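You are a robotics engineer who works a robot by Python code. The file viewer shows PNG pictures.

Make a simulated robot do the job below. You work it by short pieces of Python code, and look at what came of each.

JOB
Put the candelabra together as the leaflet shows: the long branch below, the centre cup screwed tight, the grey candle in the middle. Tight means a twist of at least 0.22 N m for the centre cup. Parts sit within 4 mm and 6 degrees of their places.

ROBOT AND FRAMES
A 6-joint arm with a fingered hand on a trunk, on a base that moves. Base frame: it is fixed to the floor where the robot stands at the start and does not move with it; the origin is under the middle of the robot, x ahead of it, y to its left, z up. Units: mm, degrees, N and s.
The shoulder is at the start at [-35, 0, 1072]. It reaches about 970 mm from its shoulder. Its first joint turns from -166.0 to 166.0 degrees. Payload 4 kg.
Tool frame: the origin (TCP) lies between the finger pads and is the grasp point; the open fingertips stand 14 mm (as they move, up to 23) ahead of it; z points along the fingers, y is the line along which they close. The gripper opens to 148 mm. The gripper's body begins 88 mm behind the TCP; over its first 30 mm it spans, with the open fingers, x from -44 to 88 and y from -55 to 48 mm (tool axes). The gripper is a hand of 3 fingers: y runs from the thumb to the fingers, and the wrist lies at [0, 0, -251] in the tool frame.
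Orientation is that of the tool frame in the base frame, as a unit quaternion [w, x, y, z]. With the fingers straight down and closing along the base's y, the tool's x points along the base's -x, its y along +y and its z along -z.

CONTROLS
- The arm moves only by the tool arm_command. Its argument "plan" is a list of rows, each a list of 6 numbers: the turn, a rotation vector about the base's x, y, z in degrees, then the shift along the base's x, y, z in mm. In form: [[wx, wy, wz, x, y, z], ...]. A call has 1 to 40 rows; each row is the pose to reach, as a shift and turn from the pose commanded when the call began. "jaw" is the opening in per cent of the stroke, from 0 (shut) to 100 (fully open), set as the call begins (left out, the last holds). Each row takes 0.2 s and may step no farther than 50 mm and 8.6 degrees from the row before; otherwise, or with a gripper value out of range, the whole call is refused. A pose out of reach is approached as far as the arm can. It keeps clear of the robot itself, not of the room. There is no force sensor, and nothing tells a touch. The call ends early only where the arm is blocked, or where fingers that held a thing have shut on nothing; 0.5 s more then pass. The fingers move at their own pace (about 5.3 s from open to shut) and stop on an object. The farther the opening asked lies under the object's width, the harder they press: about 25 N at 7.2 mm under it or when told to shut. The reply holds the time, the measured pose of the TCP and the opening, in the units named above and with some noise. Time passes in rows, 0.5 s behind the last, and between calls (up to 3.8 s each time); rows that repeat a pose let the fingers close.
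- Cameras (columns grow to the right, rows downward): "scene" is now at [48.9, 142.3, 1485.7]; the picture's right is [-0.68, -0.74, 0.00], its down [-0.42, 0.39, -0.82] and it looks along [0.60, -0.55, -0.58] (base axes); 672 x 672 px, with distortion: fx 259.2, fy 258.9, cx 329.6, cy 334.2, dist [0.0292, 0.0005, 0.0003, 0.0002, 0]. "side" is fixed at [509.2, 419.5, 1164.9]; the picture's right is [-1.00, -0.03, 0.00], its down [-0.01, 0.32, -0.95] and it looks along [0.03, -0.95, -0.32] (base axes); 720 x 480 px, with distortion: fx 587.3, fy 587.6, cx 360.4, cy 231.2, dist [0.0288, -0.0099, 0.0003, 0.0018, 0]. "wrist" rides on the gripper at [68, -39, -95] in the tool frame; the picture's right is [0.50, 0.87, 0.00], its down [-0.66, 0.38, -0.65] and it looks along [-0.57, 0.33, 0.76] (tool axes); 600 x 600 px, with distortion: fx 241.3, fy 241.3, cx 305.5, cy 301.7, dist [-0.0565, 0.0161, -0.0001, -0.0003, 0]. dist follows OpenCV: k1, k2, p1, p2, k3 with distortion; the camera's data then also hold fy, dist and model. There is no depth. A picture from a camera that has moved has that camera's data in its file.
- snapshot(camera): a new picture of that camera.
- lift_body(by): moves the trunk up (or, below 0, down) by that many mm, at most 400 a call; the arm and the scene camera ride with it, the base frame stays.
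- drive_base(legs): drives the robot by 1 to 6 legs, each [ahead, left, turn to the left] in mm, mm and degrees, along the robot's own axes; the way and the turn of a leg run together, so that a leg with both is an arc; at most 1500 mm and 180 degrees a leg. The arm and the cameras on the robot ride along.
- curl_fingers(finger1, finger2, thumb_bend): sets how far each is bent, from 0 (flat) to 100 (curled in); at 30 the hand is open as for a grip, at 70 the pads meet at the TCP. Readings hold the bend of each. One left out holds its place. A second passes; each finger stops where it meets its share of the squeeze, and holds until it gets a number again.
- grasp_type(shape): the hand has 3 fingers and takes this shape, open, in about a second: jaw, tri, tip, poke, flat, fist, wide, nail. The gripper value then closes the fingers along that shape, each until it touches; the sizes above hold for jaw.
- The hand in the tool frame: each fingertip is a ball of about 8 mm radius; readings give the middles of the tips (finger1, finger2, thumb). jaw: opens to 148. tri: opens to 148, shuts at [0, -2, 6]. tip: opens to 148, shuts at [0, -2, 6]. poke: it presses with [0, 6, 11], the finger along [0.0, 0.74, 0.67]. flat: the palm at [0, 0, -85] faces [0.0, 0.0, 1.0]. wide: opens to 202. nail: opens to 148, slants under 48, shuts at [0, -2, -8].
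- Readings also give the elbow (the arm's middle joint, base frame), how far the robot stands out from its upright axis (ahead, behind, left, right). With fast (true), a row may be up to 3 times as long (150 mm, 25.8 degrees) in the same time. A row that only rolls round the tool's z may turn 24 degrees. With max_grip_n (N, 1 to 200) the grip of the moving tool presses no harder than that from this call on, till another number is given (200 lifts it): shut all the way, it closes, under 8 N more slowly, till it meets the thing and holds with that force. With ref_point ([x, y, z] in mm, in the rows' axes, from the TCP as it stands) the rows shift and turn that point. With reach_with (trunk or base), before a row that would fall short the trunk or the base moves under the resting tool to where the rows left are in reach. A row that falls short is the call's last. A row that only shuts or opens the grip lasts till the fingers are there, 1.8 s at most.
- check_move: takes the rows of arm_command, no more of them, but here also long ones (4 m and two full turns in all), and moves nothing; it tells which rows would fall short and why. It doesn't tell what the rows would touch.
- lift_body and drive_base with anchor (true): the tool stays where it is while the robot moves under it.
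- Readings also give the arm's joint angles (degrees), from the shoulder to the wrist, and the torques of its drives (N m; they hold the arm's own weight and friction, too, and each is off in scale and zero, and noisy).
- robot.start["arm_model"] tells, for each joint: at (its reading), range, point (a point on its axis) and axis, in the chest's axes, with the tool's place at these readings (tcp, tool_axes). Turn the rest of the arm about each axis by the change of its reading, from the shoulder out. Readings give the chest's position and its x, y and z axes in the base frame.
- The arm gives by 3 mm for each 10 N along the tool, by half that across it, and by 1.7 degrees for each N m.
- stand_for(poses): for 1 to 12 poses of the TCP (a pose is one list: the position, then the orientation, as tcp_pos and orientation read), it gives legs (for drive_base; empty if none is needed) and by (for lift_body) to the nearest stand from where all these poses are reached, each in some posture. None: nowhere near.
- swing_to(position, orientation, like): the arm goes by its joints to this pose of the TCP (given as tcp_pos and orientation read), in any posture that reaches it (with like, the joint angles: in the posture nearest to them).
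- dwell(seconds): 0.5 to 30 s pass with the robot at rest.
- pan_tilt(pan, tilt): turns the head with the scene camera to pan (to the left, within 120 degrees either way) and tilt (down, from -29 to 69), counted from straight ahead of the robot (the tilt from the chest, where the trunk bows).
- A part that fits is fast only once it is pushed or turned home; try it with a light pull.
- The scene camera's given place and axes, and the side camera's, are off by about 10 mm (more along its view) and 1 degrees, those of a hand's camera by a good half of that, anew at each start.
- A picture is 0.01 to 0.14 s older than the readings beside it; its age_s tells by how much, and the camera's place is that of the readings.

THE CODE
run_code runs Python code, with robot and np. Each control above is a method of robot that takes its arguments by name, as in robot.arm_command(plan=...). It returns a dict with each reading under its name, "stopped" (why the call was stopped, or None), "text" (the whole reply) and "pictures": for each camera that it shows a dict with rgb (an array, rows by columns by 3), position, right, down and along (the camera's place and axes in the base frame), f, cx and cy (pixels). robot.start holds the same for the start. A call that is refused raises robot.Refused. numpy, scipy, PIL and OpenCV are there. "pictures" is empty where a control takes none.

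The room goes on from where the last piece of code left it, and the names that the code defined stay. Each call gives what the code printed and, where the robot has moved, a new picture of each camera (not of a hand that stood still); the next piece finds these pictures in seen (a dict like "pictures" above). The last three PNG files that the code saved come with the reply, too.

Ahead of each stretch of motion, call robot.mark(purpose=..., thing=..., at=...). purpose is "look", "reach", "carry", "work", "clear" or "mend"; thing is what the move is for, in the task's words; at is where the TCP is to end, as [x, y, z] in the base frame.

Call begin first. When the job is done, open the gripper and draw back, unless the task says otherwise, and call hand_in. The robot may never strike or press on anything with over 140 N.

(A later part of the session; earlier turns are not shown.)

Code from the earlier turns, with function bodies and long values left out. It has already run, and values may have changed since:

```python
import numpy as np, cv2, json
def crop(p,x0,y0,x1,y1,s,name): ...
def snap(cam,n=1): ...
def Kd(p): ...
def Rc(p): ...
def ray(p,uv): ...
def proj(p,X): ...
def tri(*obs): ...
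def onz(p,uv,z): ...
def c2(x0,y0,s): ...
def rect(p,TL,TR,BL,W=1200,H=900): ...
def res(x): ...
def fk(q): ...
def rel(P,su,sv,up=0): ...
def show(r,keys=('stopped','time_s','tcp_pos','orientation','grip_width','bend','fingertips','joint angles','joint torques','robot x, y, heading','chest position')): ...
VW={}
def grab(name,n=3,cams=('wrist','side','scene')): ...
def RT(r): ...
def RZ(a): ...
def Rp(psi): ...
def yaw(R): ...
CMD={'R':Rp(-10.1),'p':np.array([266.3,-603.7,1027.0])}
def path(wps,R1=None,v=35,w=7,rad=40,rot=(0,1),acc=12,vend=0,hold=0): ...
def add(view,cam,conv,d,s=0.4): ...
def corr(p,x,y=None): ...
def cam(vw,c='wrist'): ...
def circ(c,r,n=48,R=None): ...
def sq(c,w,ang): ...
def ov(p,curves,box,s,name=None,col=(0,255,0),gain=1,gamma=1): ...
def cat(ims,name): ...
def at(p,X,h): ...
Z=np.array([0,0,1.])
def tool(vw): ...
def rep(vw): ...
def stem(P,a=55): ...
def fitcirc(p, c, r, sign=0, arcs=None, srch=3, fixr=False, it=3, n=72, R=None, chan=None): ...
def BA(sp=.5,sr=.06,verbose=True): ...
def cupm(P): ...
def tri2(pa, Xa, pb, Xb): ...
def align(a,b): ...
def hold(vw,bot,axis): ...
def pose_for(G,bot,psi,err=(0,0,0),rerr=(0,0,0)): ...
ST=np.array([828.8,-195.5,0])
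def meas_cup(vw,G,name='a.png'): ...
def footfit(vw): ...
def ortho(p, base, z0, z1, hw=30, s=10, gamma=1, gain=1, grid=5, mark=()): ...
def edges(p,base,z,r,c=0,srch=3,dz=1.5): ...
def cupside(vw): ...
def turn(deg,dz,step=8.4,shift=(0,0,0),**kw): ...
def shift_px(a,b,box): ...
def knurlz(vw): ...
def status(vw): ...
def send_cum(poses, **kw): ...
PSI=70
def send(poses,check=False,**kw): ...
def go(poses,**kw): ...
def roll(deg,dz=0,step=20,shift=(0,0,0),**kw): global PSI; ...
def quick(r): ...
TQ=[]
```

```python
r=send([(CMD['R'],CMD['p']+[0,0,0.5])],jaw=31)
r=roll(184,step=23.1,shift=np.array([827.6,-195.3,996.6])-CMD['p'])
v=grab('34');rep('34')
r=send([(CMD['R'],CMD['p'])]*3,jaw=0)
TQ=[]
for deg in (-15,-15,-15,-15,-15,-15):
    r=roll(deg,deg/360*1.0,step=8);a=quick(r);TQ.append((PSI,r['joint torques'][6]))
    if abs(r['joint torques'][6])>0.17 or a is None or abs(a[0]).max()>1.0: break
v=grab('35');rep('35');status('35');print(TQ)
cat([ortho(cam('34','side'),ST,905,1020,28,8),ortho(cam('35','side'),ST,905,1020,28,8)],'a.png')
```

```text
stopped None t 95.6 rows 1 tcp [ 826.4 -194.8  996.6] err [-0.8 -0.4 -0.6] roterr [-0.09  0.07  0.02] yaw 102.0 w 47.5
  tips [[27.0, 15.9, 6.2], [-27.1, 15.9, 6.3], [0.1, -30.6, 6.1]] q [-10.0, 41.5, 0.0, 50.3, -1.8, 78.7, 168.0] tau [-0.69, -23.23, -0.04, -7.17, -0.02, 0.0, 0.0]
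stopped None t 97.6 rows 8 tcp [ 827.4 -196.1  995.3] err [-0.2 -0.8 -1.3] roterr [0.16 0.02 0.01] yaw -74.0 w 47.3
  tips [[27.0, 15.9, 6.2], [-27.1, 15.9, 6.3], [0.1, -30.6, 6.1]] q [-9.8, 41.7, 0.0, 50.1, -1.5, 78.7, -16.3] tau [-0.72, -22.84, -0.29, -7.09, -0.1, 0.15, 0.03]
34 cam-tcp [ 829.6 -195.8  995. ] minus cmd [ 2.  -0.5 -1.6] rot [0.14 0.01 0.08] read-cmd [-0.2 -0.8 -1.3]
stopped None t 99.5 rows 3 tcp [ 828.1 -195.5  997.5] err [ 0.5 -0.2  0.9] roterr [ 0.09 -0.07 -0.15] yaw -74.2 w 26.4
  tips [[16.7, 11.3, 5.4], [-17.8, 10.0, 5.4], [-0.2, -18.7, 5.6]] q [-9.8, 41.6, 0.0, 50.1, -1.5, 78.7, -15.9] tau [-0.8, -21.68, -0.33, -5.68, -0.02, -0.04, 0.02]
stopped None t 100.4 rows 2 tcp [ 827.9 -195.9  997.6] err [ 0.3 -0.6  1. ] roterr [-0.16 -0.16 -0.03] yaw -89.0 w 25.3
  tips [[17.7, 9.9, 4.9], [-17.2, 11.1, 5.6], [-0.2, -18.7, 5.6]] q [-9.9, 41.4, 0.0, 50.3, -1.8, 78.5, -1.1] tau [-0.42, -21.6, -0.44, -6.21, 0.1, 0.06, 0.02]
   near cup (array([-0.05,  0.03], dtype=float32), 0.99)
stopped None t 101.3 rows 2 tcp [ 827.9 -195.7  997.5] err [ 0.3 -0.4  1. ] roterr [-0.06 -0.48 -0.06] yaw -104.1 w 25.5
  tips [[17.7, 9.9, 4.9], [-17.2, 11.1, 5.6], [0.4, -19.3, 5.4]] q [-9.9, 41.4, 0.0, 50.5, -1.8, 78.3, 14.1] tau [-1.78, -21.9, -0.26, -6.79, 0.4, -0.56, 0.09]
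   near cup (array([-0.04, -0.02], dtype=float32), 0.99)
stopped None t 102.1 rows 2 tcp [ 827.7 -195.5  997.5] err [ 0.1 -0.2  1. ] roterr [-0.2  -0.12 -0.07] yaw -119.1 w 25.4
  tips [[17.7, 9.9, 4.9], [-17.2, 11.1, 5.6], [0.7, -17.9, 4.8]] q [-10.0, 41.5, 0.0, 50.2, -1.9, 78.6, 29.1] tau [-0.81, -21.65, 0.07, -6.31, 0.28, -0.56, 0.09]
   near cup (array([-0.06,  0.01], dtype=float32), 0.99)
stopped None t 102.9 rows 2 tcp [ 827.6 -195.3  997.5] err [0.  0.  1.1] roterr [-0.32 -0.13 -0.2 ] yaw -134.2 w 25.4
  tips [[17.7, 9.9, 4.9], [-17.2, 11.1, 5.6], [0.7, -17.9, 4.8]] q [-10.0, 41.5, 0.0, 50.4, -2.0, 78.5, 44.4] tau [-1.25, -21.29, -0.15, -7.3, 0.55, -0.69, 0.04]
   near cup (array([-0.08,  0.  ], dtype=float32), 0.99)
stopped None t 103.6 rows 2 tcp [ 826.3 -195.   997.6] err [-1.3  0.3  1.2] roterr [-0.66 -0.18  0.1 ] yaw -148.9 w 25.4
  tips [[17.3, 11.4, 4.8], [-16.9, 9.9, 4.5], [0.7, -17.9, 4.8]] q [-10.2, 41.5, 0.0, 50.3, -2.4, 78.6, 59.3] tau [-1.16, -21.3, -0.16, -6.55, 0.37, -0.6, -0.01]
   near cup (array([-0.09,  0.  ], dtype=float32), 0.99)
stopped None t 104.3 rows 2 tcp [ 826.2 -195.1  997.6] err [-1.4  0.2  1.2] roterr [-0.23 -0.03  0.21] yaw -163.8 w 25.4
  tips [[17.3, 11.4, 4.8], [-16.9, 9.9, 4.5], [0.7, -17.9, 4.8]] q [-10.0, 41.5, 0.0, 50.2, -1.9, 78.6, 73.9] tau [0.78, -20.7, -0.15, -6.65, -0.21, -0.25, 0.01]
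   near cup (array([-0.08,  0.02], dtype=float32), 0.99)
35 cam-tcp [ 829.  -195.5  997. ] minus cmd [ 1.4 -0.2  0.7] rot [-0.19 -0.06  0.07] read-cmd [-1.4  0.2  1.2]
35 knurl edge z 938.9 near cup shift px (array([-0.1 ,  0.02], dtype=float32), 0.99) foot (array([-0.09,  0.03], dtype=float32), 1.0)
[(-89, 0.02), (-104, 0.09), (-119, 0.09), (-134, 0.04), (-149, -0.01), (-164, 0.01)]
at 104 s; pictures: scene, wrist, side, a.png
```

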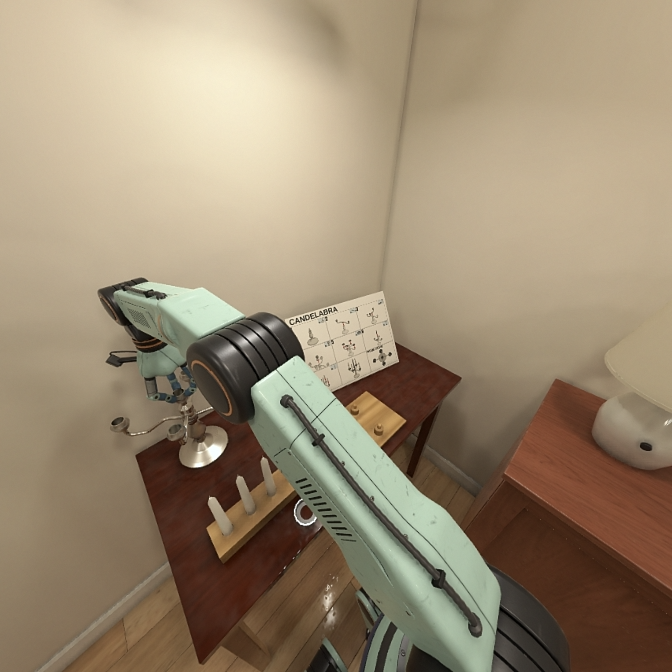

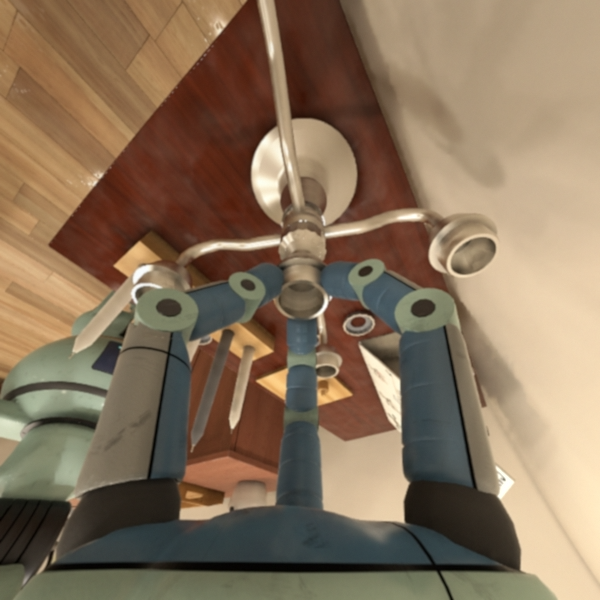

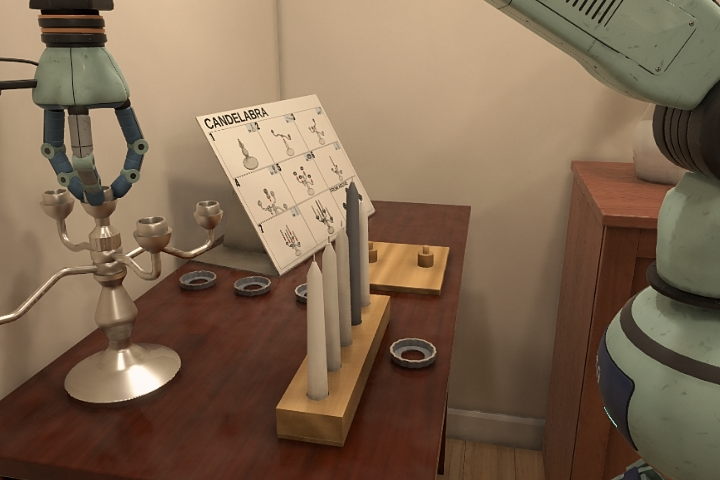

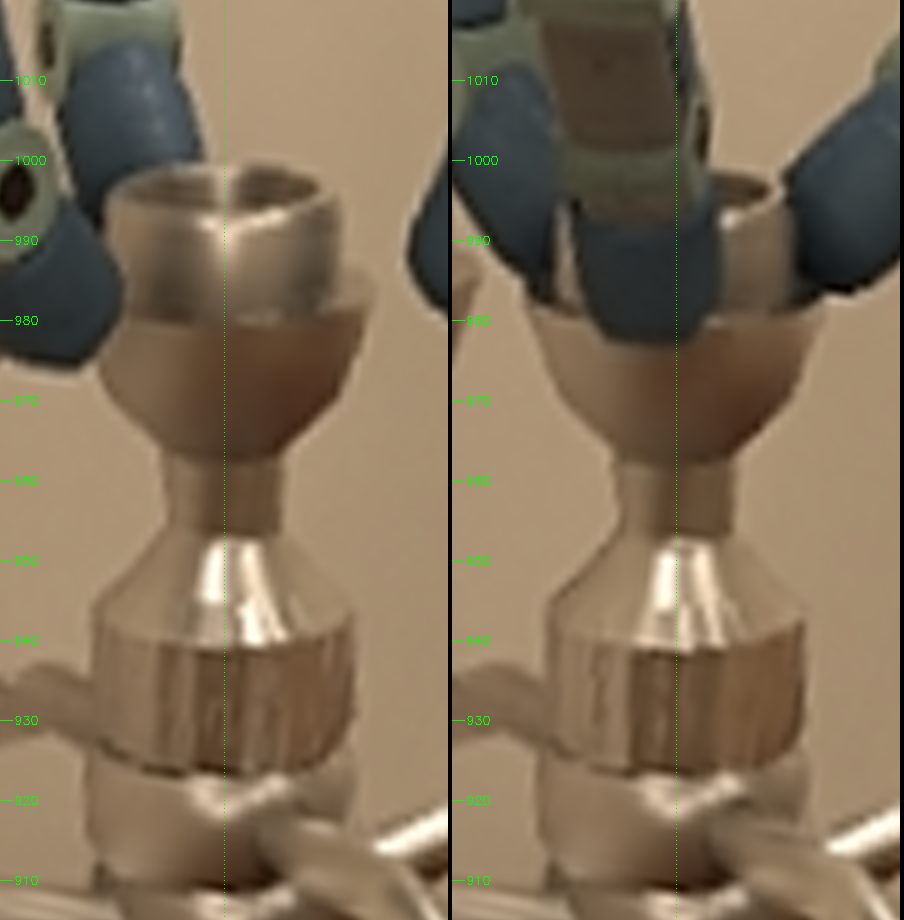

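```python
for deg in (-19,-19,-19,-19,-19):
    r=roll(deg,deg/360*1.0,step=10,shift=(0,.2,0));a=quick(r);TQ.append((PSI,r['joint torques'][6]))
    if abs(r['joint torques'][6])>0.17 or a is None or abs(a[0]).max()>1.0: break
v=grab('36');rep('36');status('36');print(TQ)
cat([ortho(cam('35','side'),ST,885,1000,28,8),ortho(cam('36','side'),ST,885,1000,28,8)],'a.png')
```

```text
stopped None t 105.0 rows 2 tcp [ 826.4 -194.8  997.6] err [-1.2  0.3  1.3] roterr [-0.57  0.01  0.02] yaw 177.0 w 25.4
  tips [[17.3, 11.4, 4.8], [-18.2, 10.3, 4.7], [0.7, -17.9, 4.8]] q [-10.1, 41.7, 0.0, 49.8, -2.2, 78.9, 93.3] tau [0.4, -21.86, -0.26, -7.51, 0.15, -0.96, 0.05]
   near cup (array([-0.07,  0.01], dtype=float32), 0.99)
stopped None t 105.8 rows 2 tcp [ 826.6 -194.6  997.5] err [-1.   0.3  1.3] roterr [-0.41  0.31 -0.15] yaw 157.9 w 25.4
  tips [[17.3, 11.4, 4.8], [-18.2, 10.3, 4.7], [0.7, -17.9, 4.8]] q [-10.1, 41.9, 0.0, 49.4, -2.1, 79.3, 112.3] tau [0.14, -21.85, -0.38, -7.31, -0.09, -1.08, -0.01]
   near cup (array([-0.11,  0.03], dtype=float32), 0.99)
stopped None t 106.7 rows 2 tcp [ 826.6 -194.6  997.4] err [-1.   0.1  1.2] roterr [-0.35  0.38 -0.37] yaw 138.6 w 25.4
  tips [[17.3, 11.4, 4.8], [-16.9, 11.3, 5.1], [0.7, -17.9, 4.8]] q [-10.0, 42.0, 0.0, 49.4, -1.9, 79.4, 131.4] tau [0.96, -21.75, -0.27, -6.54, -0.26, -0.53, 0.1]
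   near cup (array([-0.09,  0.  ], dtype=float32), 0.99)
stopped None t 107.4 rows 2 tcp [ 827.5 -196.6  997.1] err [-0.1 -2.1  1. ] roterr [-0.17  0.63 -0.  ] yaw 120.0 w 25.4
  tips [[17.3, 11.4, 4.8], [-16.9, 11.3, 5.1], [0.7, -17.9, 4.8]] q [-10.0, 42.3, 0.0, 48.7, -1.9, 80.1, 150.0] tau [0.48, -21.88, -0.41, -6.57, -0.53, -0.49, 0.0]
   near cup (array([-0.05,  0.01], dtype=float32), 0.99)
stopped None t 108.1 rows 2 tcp [ 827.5 -196.6  997.1] err [-0.1 -2.3  1. ] roterr [0.29 0.35 0.12] yaw 101.1 w 25.4
  tips [[17.3, 11.4, 4.8], [-16.9, 11.3, 5.1], [0.7, -17.9, 4.8]] q [-9.9, 42.1, 0.0, 49.2, -1.6, 79.5, 168.8] tau [0.47, -21.12, -0.37, -6.24, -0.26, -0.09, 0.0]
   near cup (array([-0.09,  0.01], dtype=float32), 0.99)
36 cam-tcp [ 828.2 -196.4  996.2] minus cmd [ 0.6 -2.1  0.1] rot [0.24 0.4  0.14] read-cmd [-0.1 -2.3  1. ]
36 knurl edge z 938.5 near cup shift px (array([-0.07,  0.02], dtype=float32), 0.99) foot (array([-0.07,  0.02], dtype=float32), 1.0)
[(-89, 0.02), (-104, 0.09), (-119, 0.09), (-134, 0.04), (-149, -0.01), (-164, 0.01), (-183, 0.05), (-202, -0.01), (-221, 0.1), (-240, 0.0), (-259, 0.0)]
at 108 s; pictures: scene, wrist, side, a.png
```

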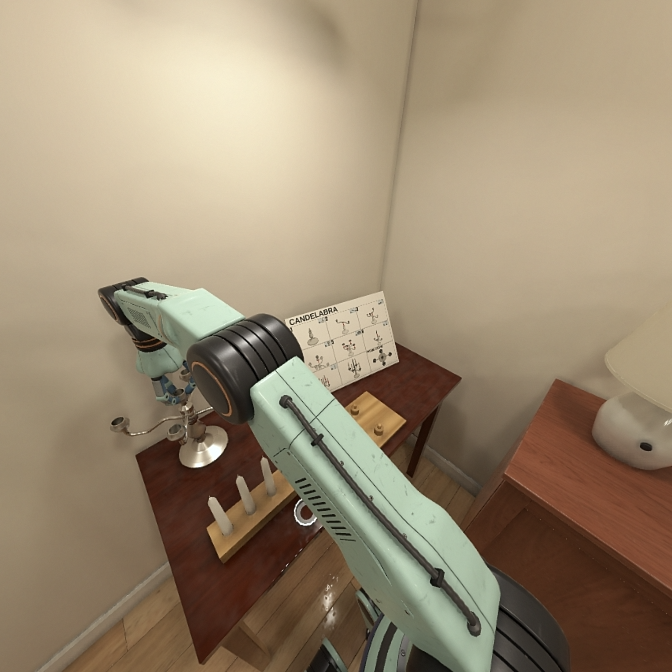

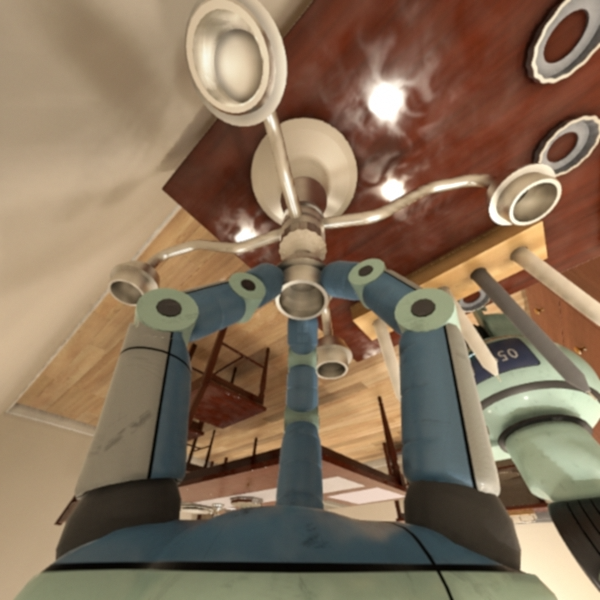

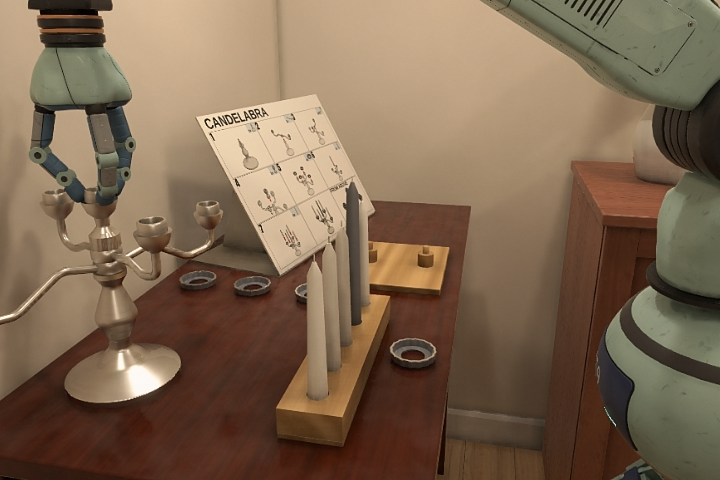

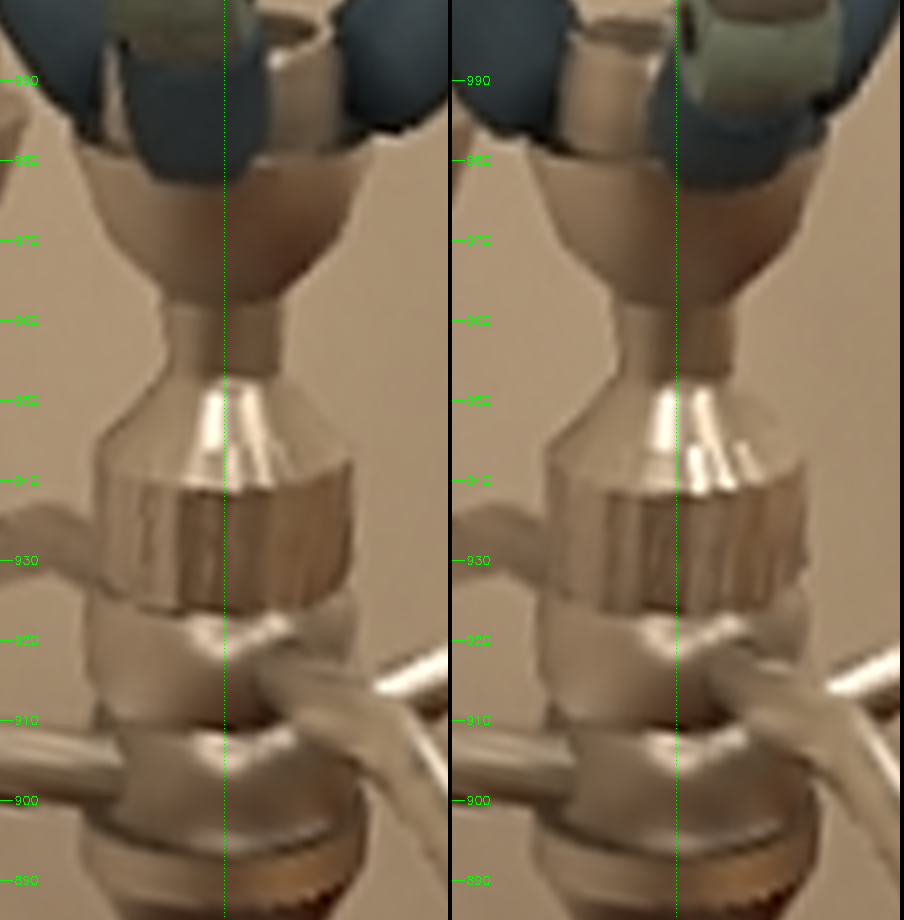

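```python
r=send([(CMD['R'],CMD['p']+[0,0,0.5])],jaw=31)
r=roll(276,step=23.1,shift=np.array([827.8,-194.3,996.0])-CMD['p'])
v=grab('37');rep('37')
r=send([(CMD['R'],CMD['p'])]*3,jaw=0)
TQ=[]
for deg in (-22,-22,-22,-22,-22,-22):
    r=roll(deg,deg/360*1.0,step=11,shift=(0,-.2,0));a=quick(r);TQ.append((PSI,r['joint torques'][6]))
    if abs(r['joint torques'][6])>0.16 or a is None or abs(a[0]).max()>1.0: break
v=grab('38');rep('38');status('38');print(TQ)
cat([ortho(cam('37','side'),ST,885,1000,28,8),ortho(cam('38','side'),ST,885,1000,28,8)],'a.png')
```

```text
stopped None t 109.2 rows 1 tcp [ 827.3 -195.2  995.9] err [-0.3 -0.9 -0.7] roterr [ 0.09 -0.07  0.03] yaw 101.0 w 48.9
  tips [[27.1, 15.0, 4.6], [-26.7, 16.1, 4.5], [0.2, -31.8, 6.3]] q [-9.9, 41.7, 0.0, 50.2, -1.5, 78.6, 168.7] tau [-0.67, -23.07, 0.03, -7.0, -0.04, -0.09, 0.01]
stopped None t 112.1 rows 12 tcp [ 828.5 -194.4  995.5] err [ 0.7 -0.1 -0.5] roterr [-0.13  0.1   0.14] yaw 17.1 w 48.1
  tips [[27.1, 15.0, 4.6], [-26.7, 16.1, 4.5], [-0.3, -31.2, 5.7]] q [-10.0, 41.9, 0.0, 49.7, -1.7, 78.9, -107.1] tau [-0.45, -23.52, -0.22, -7.11, -0.12, -0.02, 0.02]
37 cam-tcp [ 828.2 -195.2  994. ] minus cmd [ 0.4 -0.9 -2. ] rot [ 0.02 -0.01  0.1 ] read-cmd [ 0.7 -0.1 -0.5]
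stopped None t 114.4 rows 3 tcp [ 828.1 -194.2  996.3] err [0.3 0.1 0.3] roterr [ 0.1   0.13 -0.2 ] yaw 16.8 w 28.2
  tips [[17.9, 11.0, 5.3], [-17.0, 9.9, 6.5], [-0.4, -20.0, 5.1]] q [-10.0, 42.0, 0.0, 49.5, -1.6, 79.1, -106.8] tau [0.66, -20.92, -0.16, -6.5, -0.37, 0.02, -0.02]
stopped None t 115.3 rows 2 tcp [ 828.5 -194.4  996.3] err [0.7 0.1 0.4] roterr [ 0.22 -0.12 -0.04] yaw -5.0 w 27.7
  tips [[17.9, 11.0, 5.3], [-16.6, 10.6, 4.8], [-0.4, -20.0, 5.1]] q [-9.9, 41.8, 0.0, 49.8, -1.5, 78.8, -85.0] tau [0.15, -21.78, -0.43, -6.15, -0.1, 0.19, 0.03]
   near cup (array([-0.09,  0.04], dtype=float32), 0.99)
stopped None t 116.2 rows 2 tcp [ 829.5 -195.6  995.6] err [ 1.7 -0.9 -0.3] roterr [ 0.5  -0.36 -0.07] yaw -27.1 w 27.7
  tips [[18.0, 8.3, 5.4], [-15.6, 11.0, 4.8], [0.5, -18.9, 5.6]] q [-9.7, 41.6, 0.0, 50.1, -1.1, 78.4, -63.3] tau [0.21, -20.79, -0.64, -4.89, -0.32, 0.87, 0.09]
   near cup (array([-0.51,  0.26], dtype=float32), 0.98)
stopped None t 117.0 rows 2 tcp [ 829.1 -195.5  996.1] err [ 1.3 -0.6  0.3] roterr [ 0.46 -0.09 -0.03] yaw -49.0 w 27.7
  tips [[18.9, 8.8, 4.9], [-14.9, 10.3, 5.0], [0.5, -18.9, 5.6]] q [-9.7, 41.8, 0.0, 49.8, -1.2, 78.7, -41.2] tau [-1.42, -20.99, 0.13, -4.43, 0.07, 1.11, 0.03]
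   near cup (array([-1.28,  0.57], dtype=float32), 0.93)
38 cam-tcp [ 828.7 -196.5  996. ] minus cmd [ 0.9 -1.6  0.2] rot [ 0.45 -0.14 -0.16] read-cmd [ 1.3 -0.6  0.3]
38 knurl edge z 938.4 near cup shift px (array([-1.28,  0.55], dtype=float32), 0.93) foot (array([-0.08,  0.02], dtype=float32), 1.0)
[(-5, 0.03), (-27, 0.09), (-49, 0.03)]
at 117 s; pictures: scene, wrist, side, a.png
```

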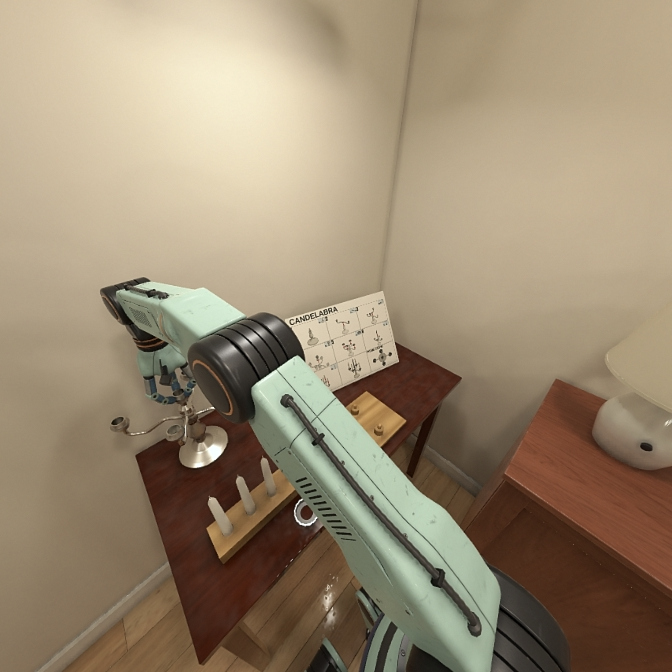

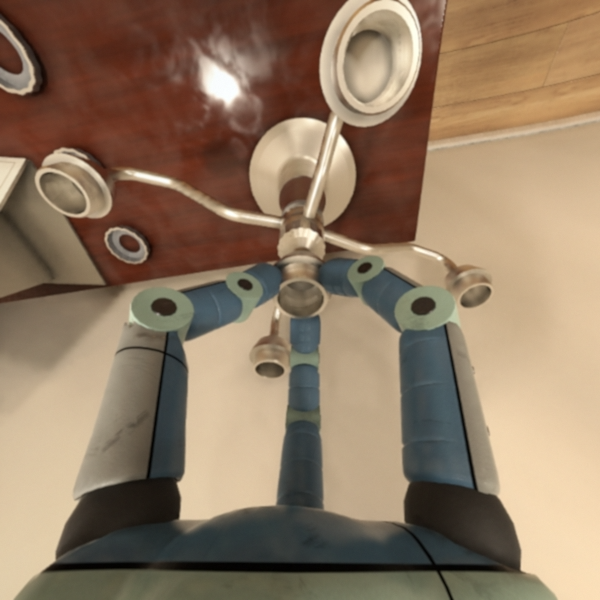

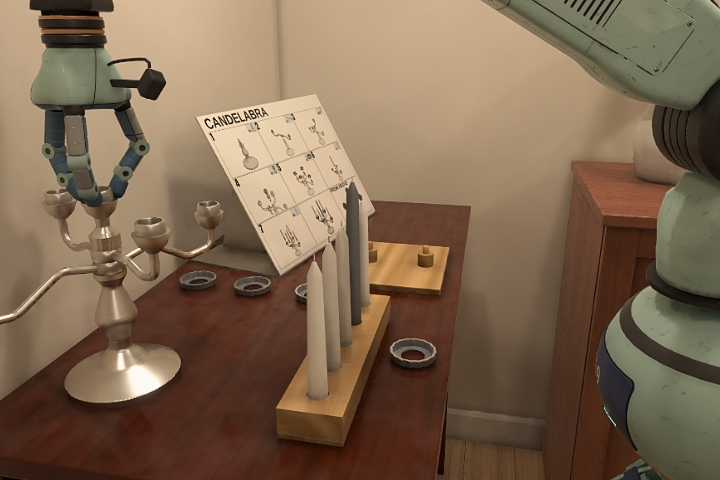

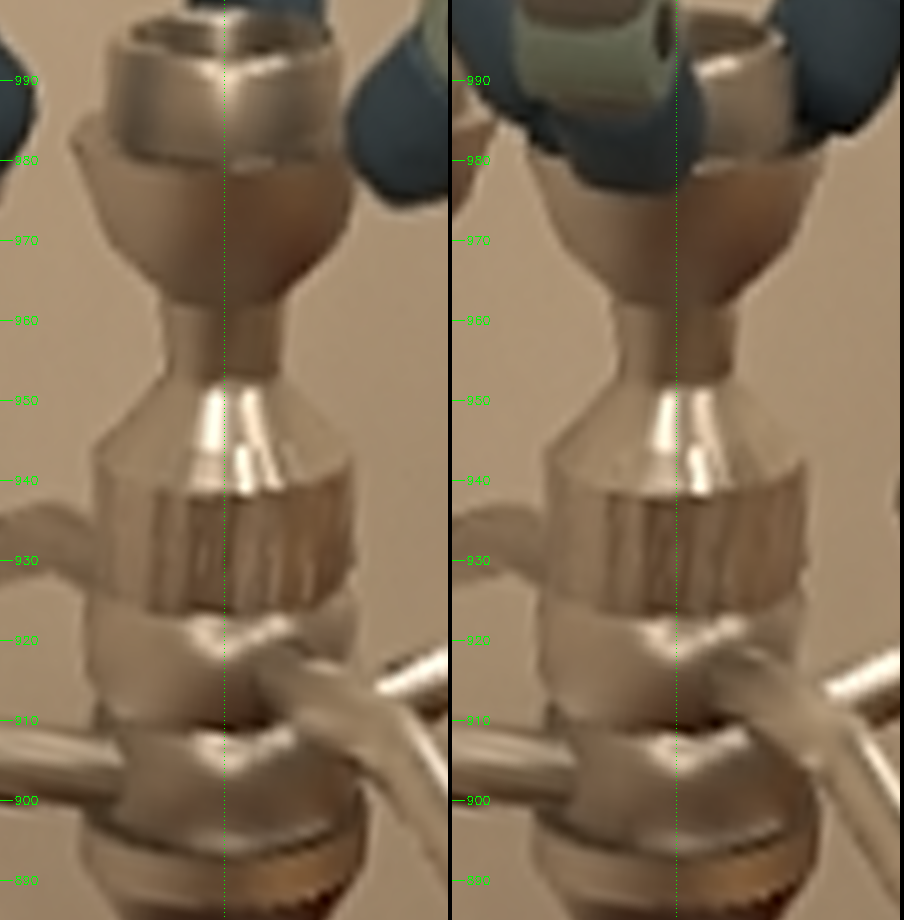

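```python
def quick(r):
    s=r['pictures'].get('side') or snap('side');a=shift_px(VW['25']['side'],s,(132,212,175,262));b=shift_px(VW['25']['side'],s,(0,262,70,328));print('   near cup',a,'long arm',b);return b
for deg in [-12]*8:
    r=roll(deg,deg/360*1.0,step=6,shift=(0,-.05,0));a=quick(r);TQ.append((PSI,r['joint torques'][6]))
    if abs(r['joint torques'][6])>0.22 or a is None or abs(a[0]).max()>2.0: break
v=grab('39');rep('39');status('39');print(TQ)
cat([ortho(cam('38','side'),ST,885,1000,28,8),ortho(cam('39','side'),ST,885,1000,28,8)],'a.png')
cat([ov(cam('38'),[],(225,200,385,360),4),ov(cam('39'),[],(225,200,385,360),4)],'b.png')
```

```text
stopped None t 117.7 rows 2 tcp [ 830.6 -197.5  995.7] err [ 2.8 -2.6 -0.1] roterr [ 0.3  -0.17  0.07] yaw -60.9 w 27.7
  tips [[19.6, 7.7, 4.8], [-13.9, 12.4, 4.8], [0.5, -18.9, 5.6]] q [-9.6, 42.0, 0.0, 49.5, -1.2, 78.9, -29.4] tau [-2.13, -20.71, -0.34, -5.86, 0.57, 0.71, 0.09]
   near cup (array([-1.71,  0.72], dtype=float32), 0.88) long arm (array([-0.38, -0.17], dtype=float32), 0.98)
stopped None t 118.4 rows 2 tcp [ 830.3 -196.8  996.3] err [ 2.5 -1.8  0.5] roterr [ 0.46 -0.34  0.15] yaw -72.8 w 27.7
  tips [[20.0, 7.7, 5.6], [-13.5, 13.1, 5.3], [0.5, -18.9, 5.6]] q [-9.6, 41.8, 0.0, 49.7, -1.2, 78.7, -17.7] tau [-2.5, -20.91, -0.28, -5.59, 0.77, 0.87, 0.21]
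   near cup (array([-2.22,  1.  ], dtype=float32), 0.82) long arm (array([-0.38, -0.36], dtype=float32), 0.98)
stopped None t 119.2 rows 2 tcp [ 830.  -197.2  996.3] err [ 2.2 -2.1  0.6] roterr [ 0.33 -0.15  0.27] yaw -84.7 w 27.7
  tips [[20.0, 7.7, 5.6], [-12.8, 13.2, 5.1], [0.5, -18.9, 5.6]] q [-9.6, 41.8, 0.0, 49.9, -1.2, 78.6, -5.7] tau [-3.84, -21.26, -0.01, -4.84, 1.07, 0.41, 0.29]
   near cup (array([-3.36,  1.42], dtype=float32), 0.71) long arm (array([-0.81, -0.45], dtype=float32), 0.97)
39 cam-tcp [ 830.5 -196.5  994.5] minus cmd [ 2.7 -1.5 -1.2] rot [ 0.48 -0.19  0.27] read-cmd [ 2.2 -2.1  0.6]
39 knurl edge z 938.3 near cup shift px (array([-3.36,  1.44], dtype=float32), 0.71) foot (array([-0.05,  0.01], dtype=float32), 1.0)
[(-5, 0.03), (-27, 0.09), (-49, 0.03), (-61, 0.09), (-73, 0.21), (-85, 0.29)]
at 119 s; pictures: scene, wrist, side, a.png, b.png
```

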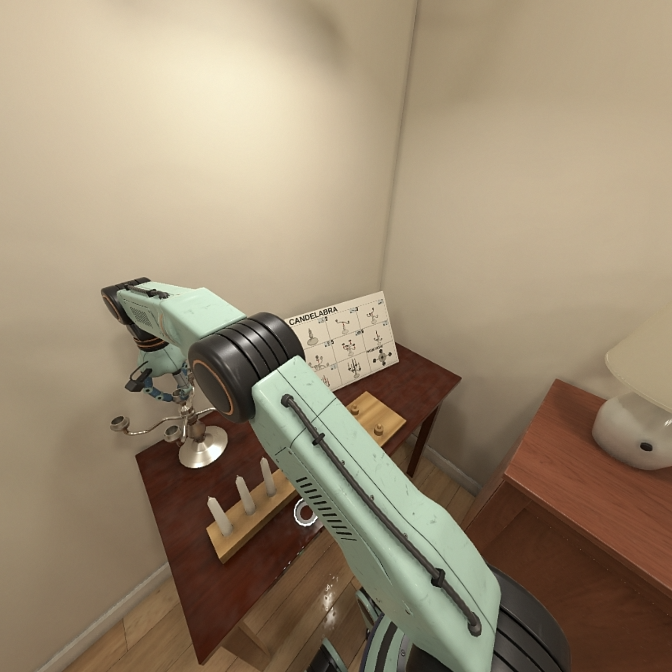

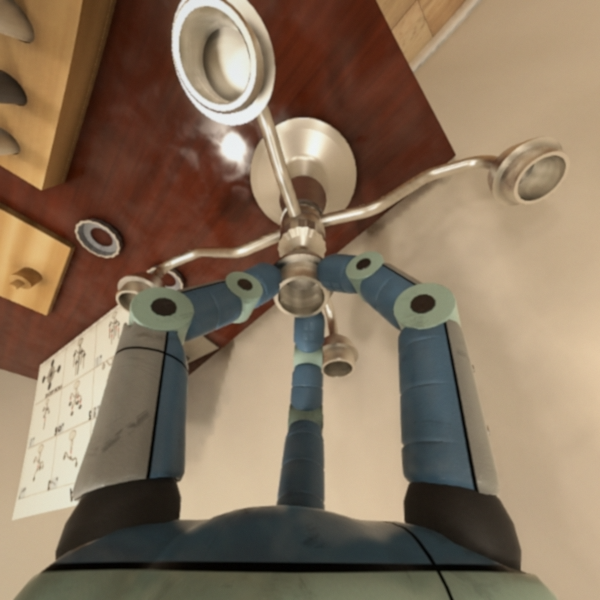

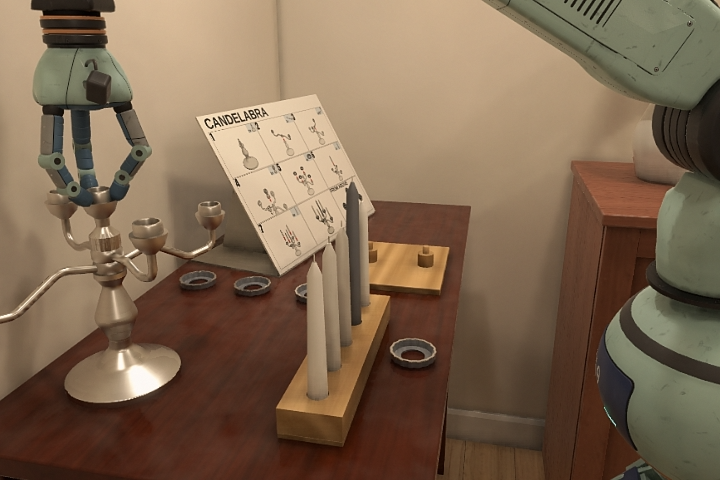

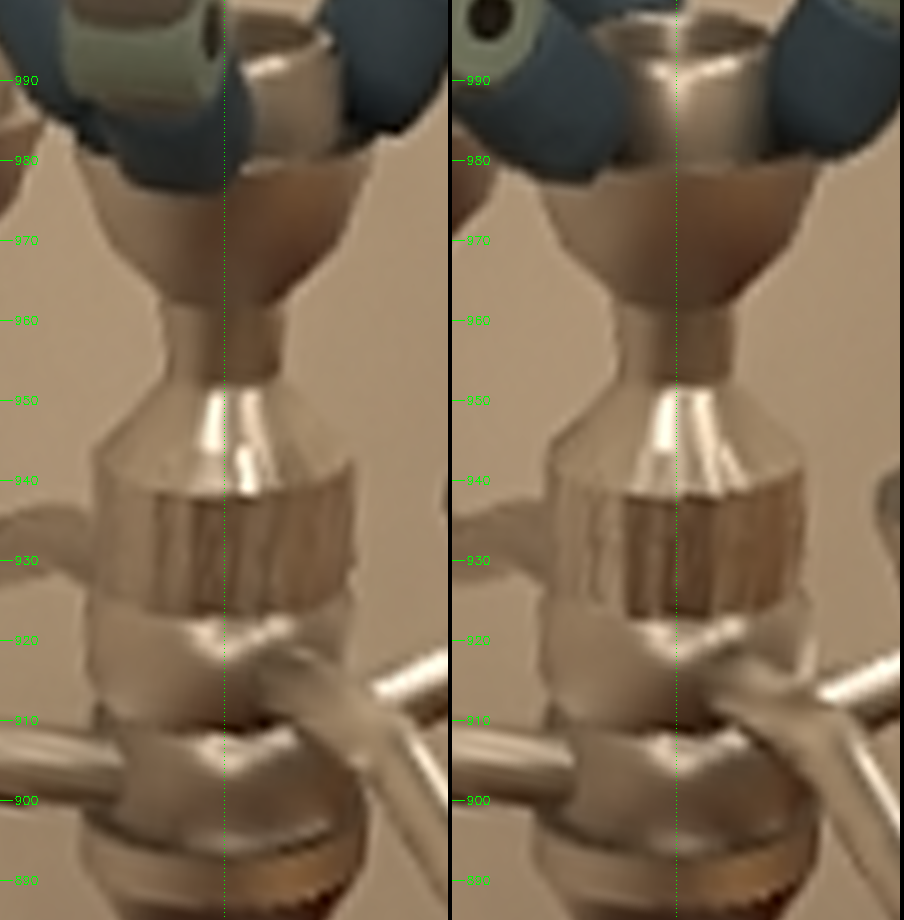

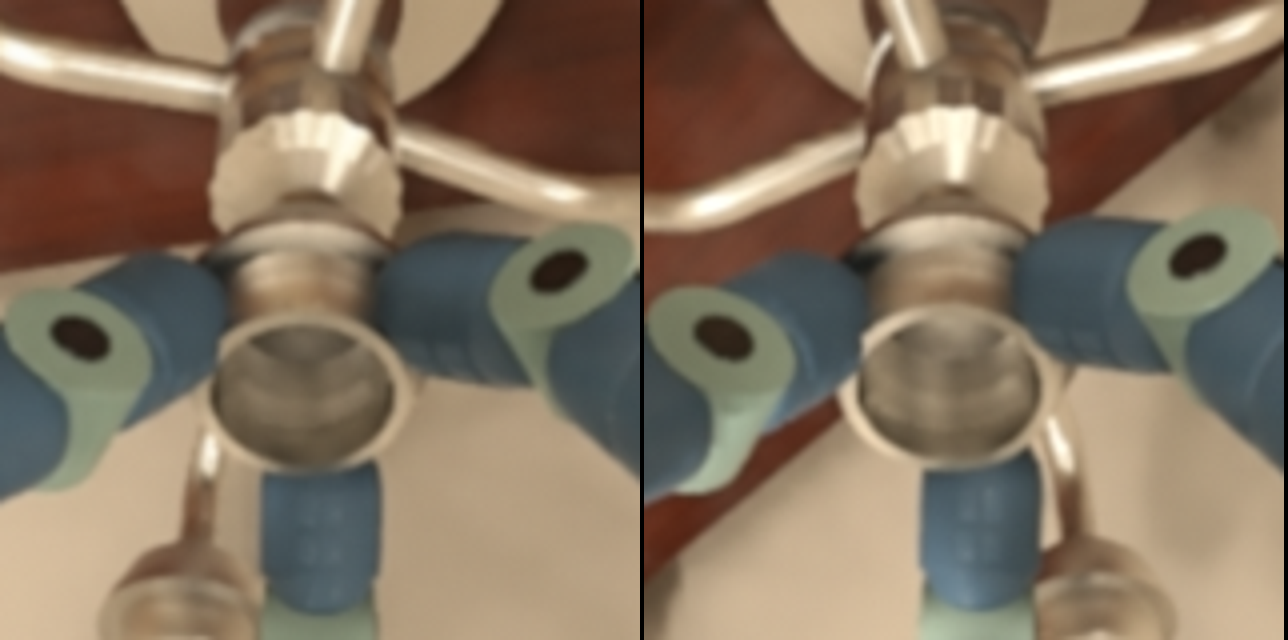

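```python
for deg in [-7]*3:
    r=roll(deg,0,step=4,shift=(0.2,-.4,0));a=quick(r);TQ.append((PSI,r['joint torques'][6]))
    if abs(r['joint torques'][6])>0.40 or a is None or abs(a[0]).max()>3.0: break
v=grab('40');rep('40');status('40');print(TQ)
cat([ortho(cam('39','side'),ST,885,1000,28,8),ortho(cam('40','side'),ST,885,1000,28,8)],'a.png')
cat([ov(cam('39'),[],(225,200,385,360),4),ov(cam('40'),[],(225,200,385,360),4)],'b.png')
```

```text
stopped None t 120.0 rows 2 tcp [ 829.1 -198.3  995.1] err [ 1.1 -2.8 -0.6] roterr [ 0.16 -0.16  0.54] yaw -91.5 w 27.1
  tips [[20.0, 7.7, 5.6], [-12.8, 13.2, 5.1], [0.0, -19.8, 4.6]] q [-9.7, 41.7, 0.0, 50.0, -1.6, 78.6, 1.2] tau [-3.31, -22.08, -0.22, -6.46, 1.1, 0.45, 0.34]
   near cup (array([-4.34,  1.85], dtype=float32), 0.64) long arm (array([-1.05, -0.64], dtype=float32), 0.95)
stopped None t 120.6 rows 2 tcp [ 828.9 -198.2  995. ] err [ 0.7 -2.3 -0.7] roterr [ 0.22 -0.26  0.56] yaw -98.4 w 26.8
  tips [[19.4, 6.4, 5.1], [-12.8, 13.2, 5.1], [0.0, -19.8, 4.6]] q [-9.6, 41.6, 0.0, 50.3, -1.4, 78.2, 8.0] tau [-2.39, -21.1, -0.22, -6.16, 0.63, 0.03, 0.33]
   near cup (array([0.28, 1.09], dtype=float32), 0.32) long arm None
40 cam-tcp [ 829.2 -197.5  996.8] minus cmd [ 1.  -1.7  1. ] rot [ 0.08 -0.31  0.43] read-cmd [ 0.7 -2.3 -0.7]
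40 knurl edge z 938.1 near cup shift px (array([1.  , 1.24], dtype=float32), 0.31) foot (array([-0.17,  0.24], dtype=float32), 0.99)
[(-5, 0.03), (-27, 0.09), (-49, 0.03), (-61, 0.09), (-73, 0.21), (-85, 0.29), (-92, 0.34), (-99, 0.33)]
at 121 s; pictures: scene, wrist, side, a.png, b.png
```

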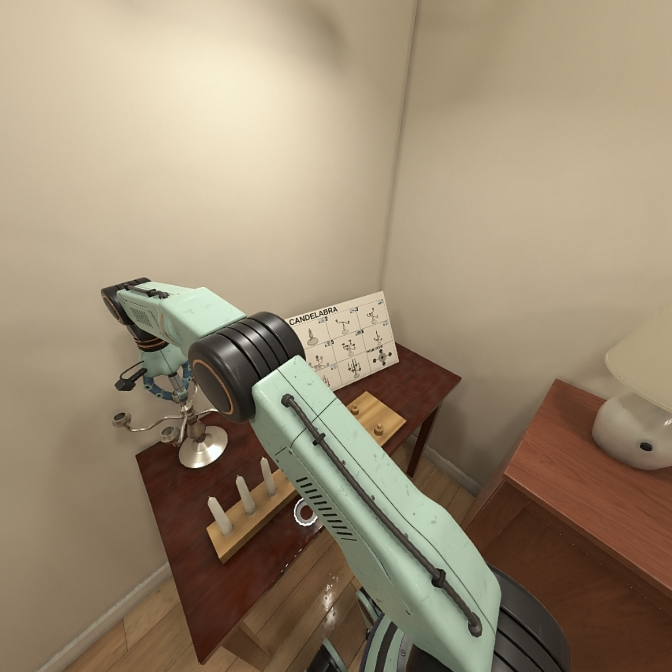

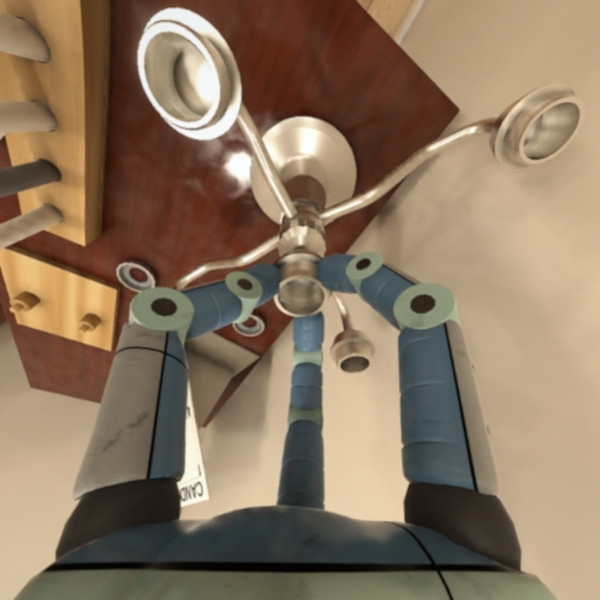

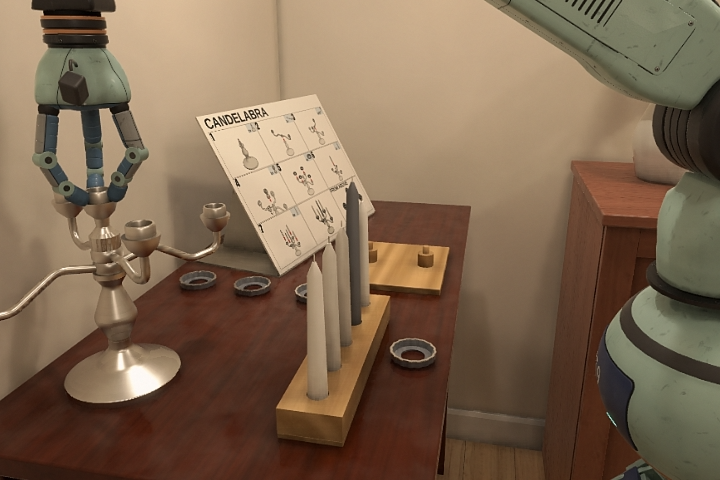

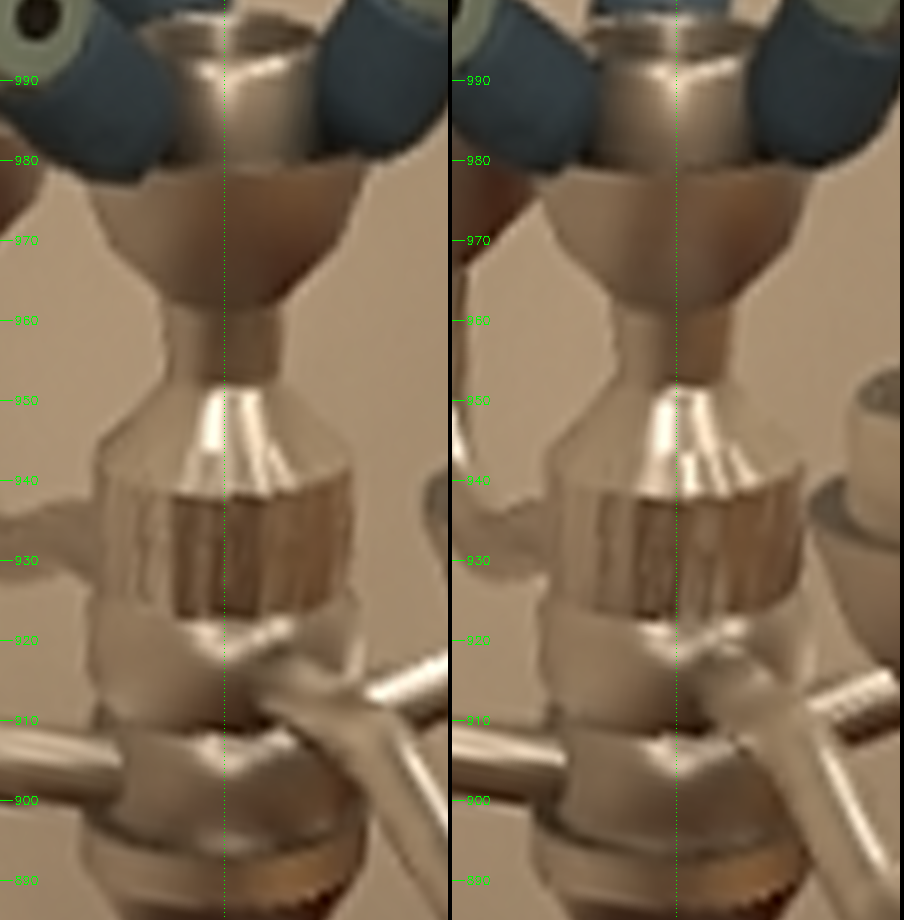

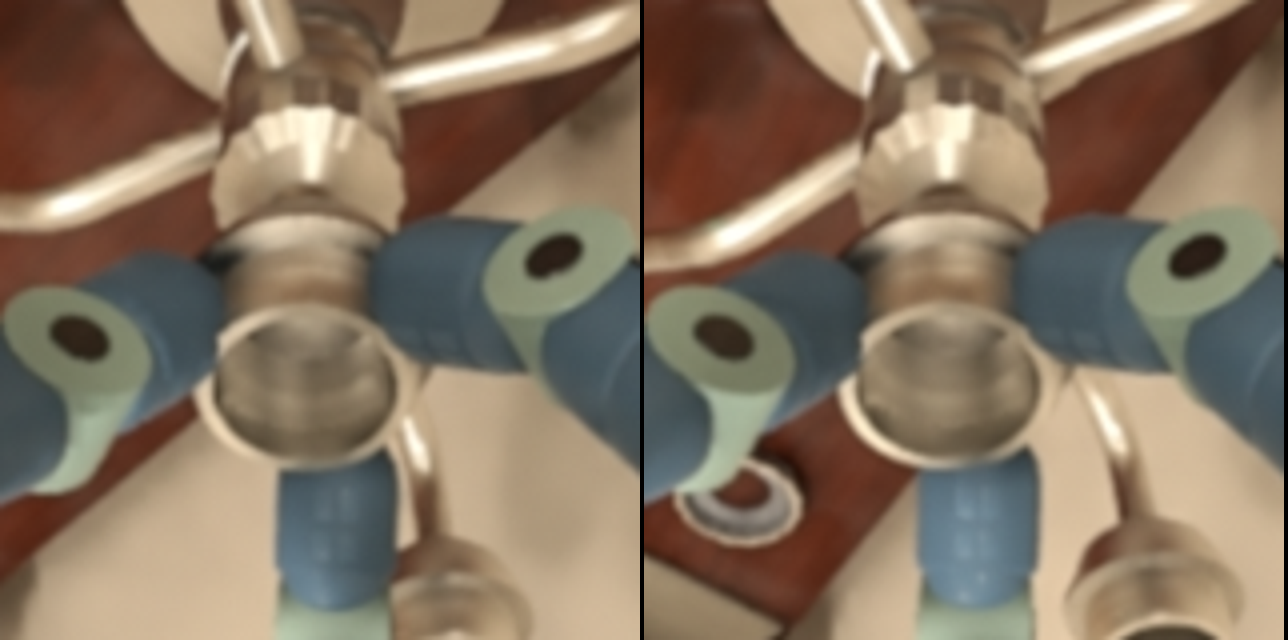

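```python
robot.mark(purpose='clear',thing='centre cup',at=[828,-196,1050])
r=send([(CMD['R'],CMD['p']+[0,0,0.5])],jaw=33)
v=grab('41');rep('41');w=cam('41');s=cam('41','side')
cen=fitcirc(w,ST+994.8*Z,11.8,-1,srch=2.5);print(cen,footfit('41'))
def dirv(a): return np.array([np.cos(np.radians(a)),np.sin(np.radians(a)),0])
def cuprings(P): return [circ(P,11.7),circ(P-11.5*Z,19.3)]
CUP={'L1':ST+145*dirv(49.5)+945*Z,'L2':ST+145*dirv(229.5)+945*Z,'S1':ST+95*dirv(137.5)+976.5*Z,'S2':ST+95*dirv(-42.5)+976.5*Z}
cv=sum([cuprings(P) for P in CUP.values()],[])
ov(w,cv,(0,0,600,420),2.2,'a.png');ov(s,cv,(0,160,260,330),4.5,'b.png')
```

```text
stopped None t 122.0 rows 1 tcp [ 828.2 -196.5  995.3] err [ 0.  -0.6 -0.9] roterr [-0.01 -0.16  0.08] yaw -98.9 w 47.9
  tips [[27.9, 15.4, 6.2], [-28.1, 16.5, 5.6], [0.1, -31.7, 6.1]] q [-9.8, 41.8, 0.0, 49.8, -1.7, 78.8, 8.7] tau [-0.65, -22.91, 0.02, -7.32, 0.01, 0.05, -0.05]
41 cam-tcp [ 830.5 -196.3  995.8] minus cmd [ 2.3 -0.5 -0.4] rot [-0.05 -0.06  0.12] read-cmd [ 0.  -0.6 -0.9]
(array([ 829.98, -196.63,  994.8 ]), np.float64(12.02), 0.05) (array([ 829.76, -196.07,  766.7 ]), 66.3, 0.11)
a.png (0, 0, 600, 420) 2.2
b.png (0, 160, 260, 330) 4.5
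at 122 s; pictures: scene, wrist, side, a.png, b.png
```

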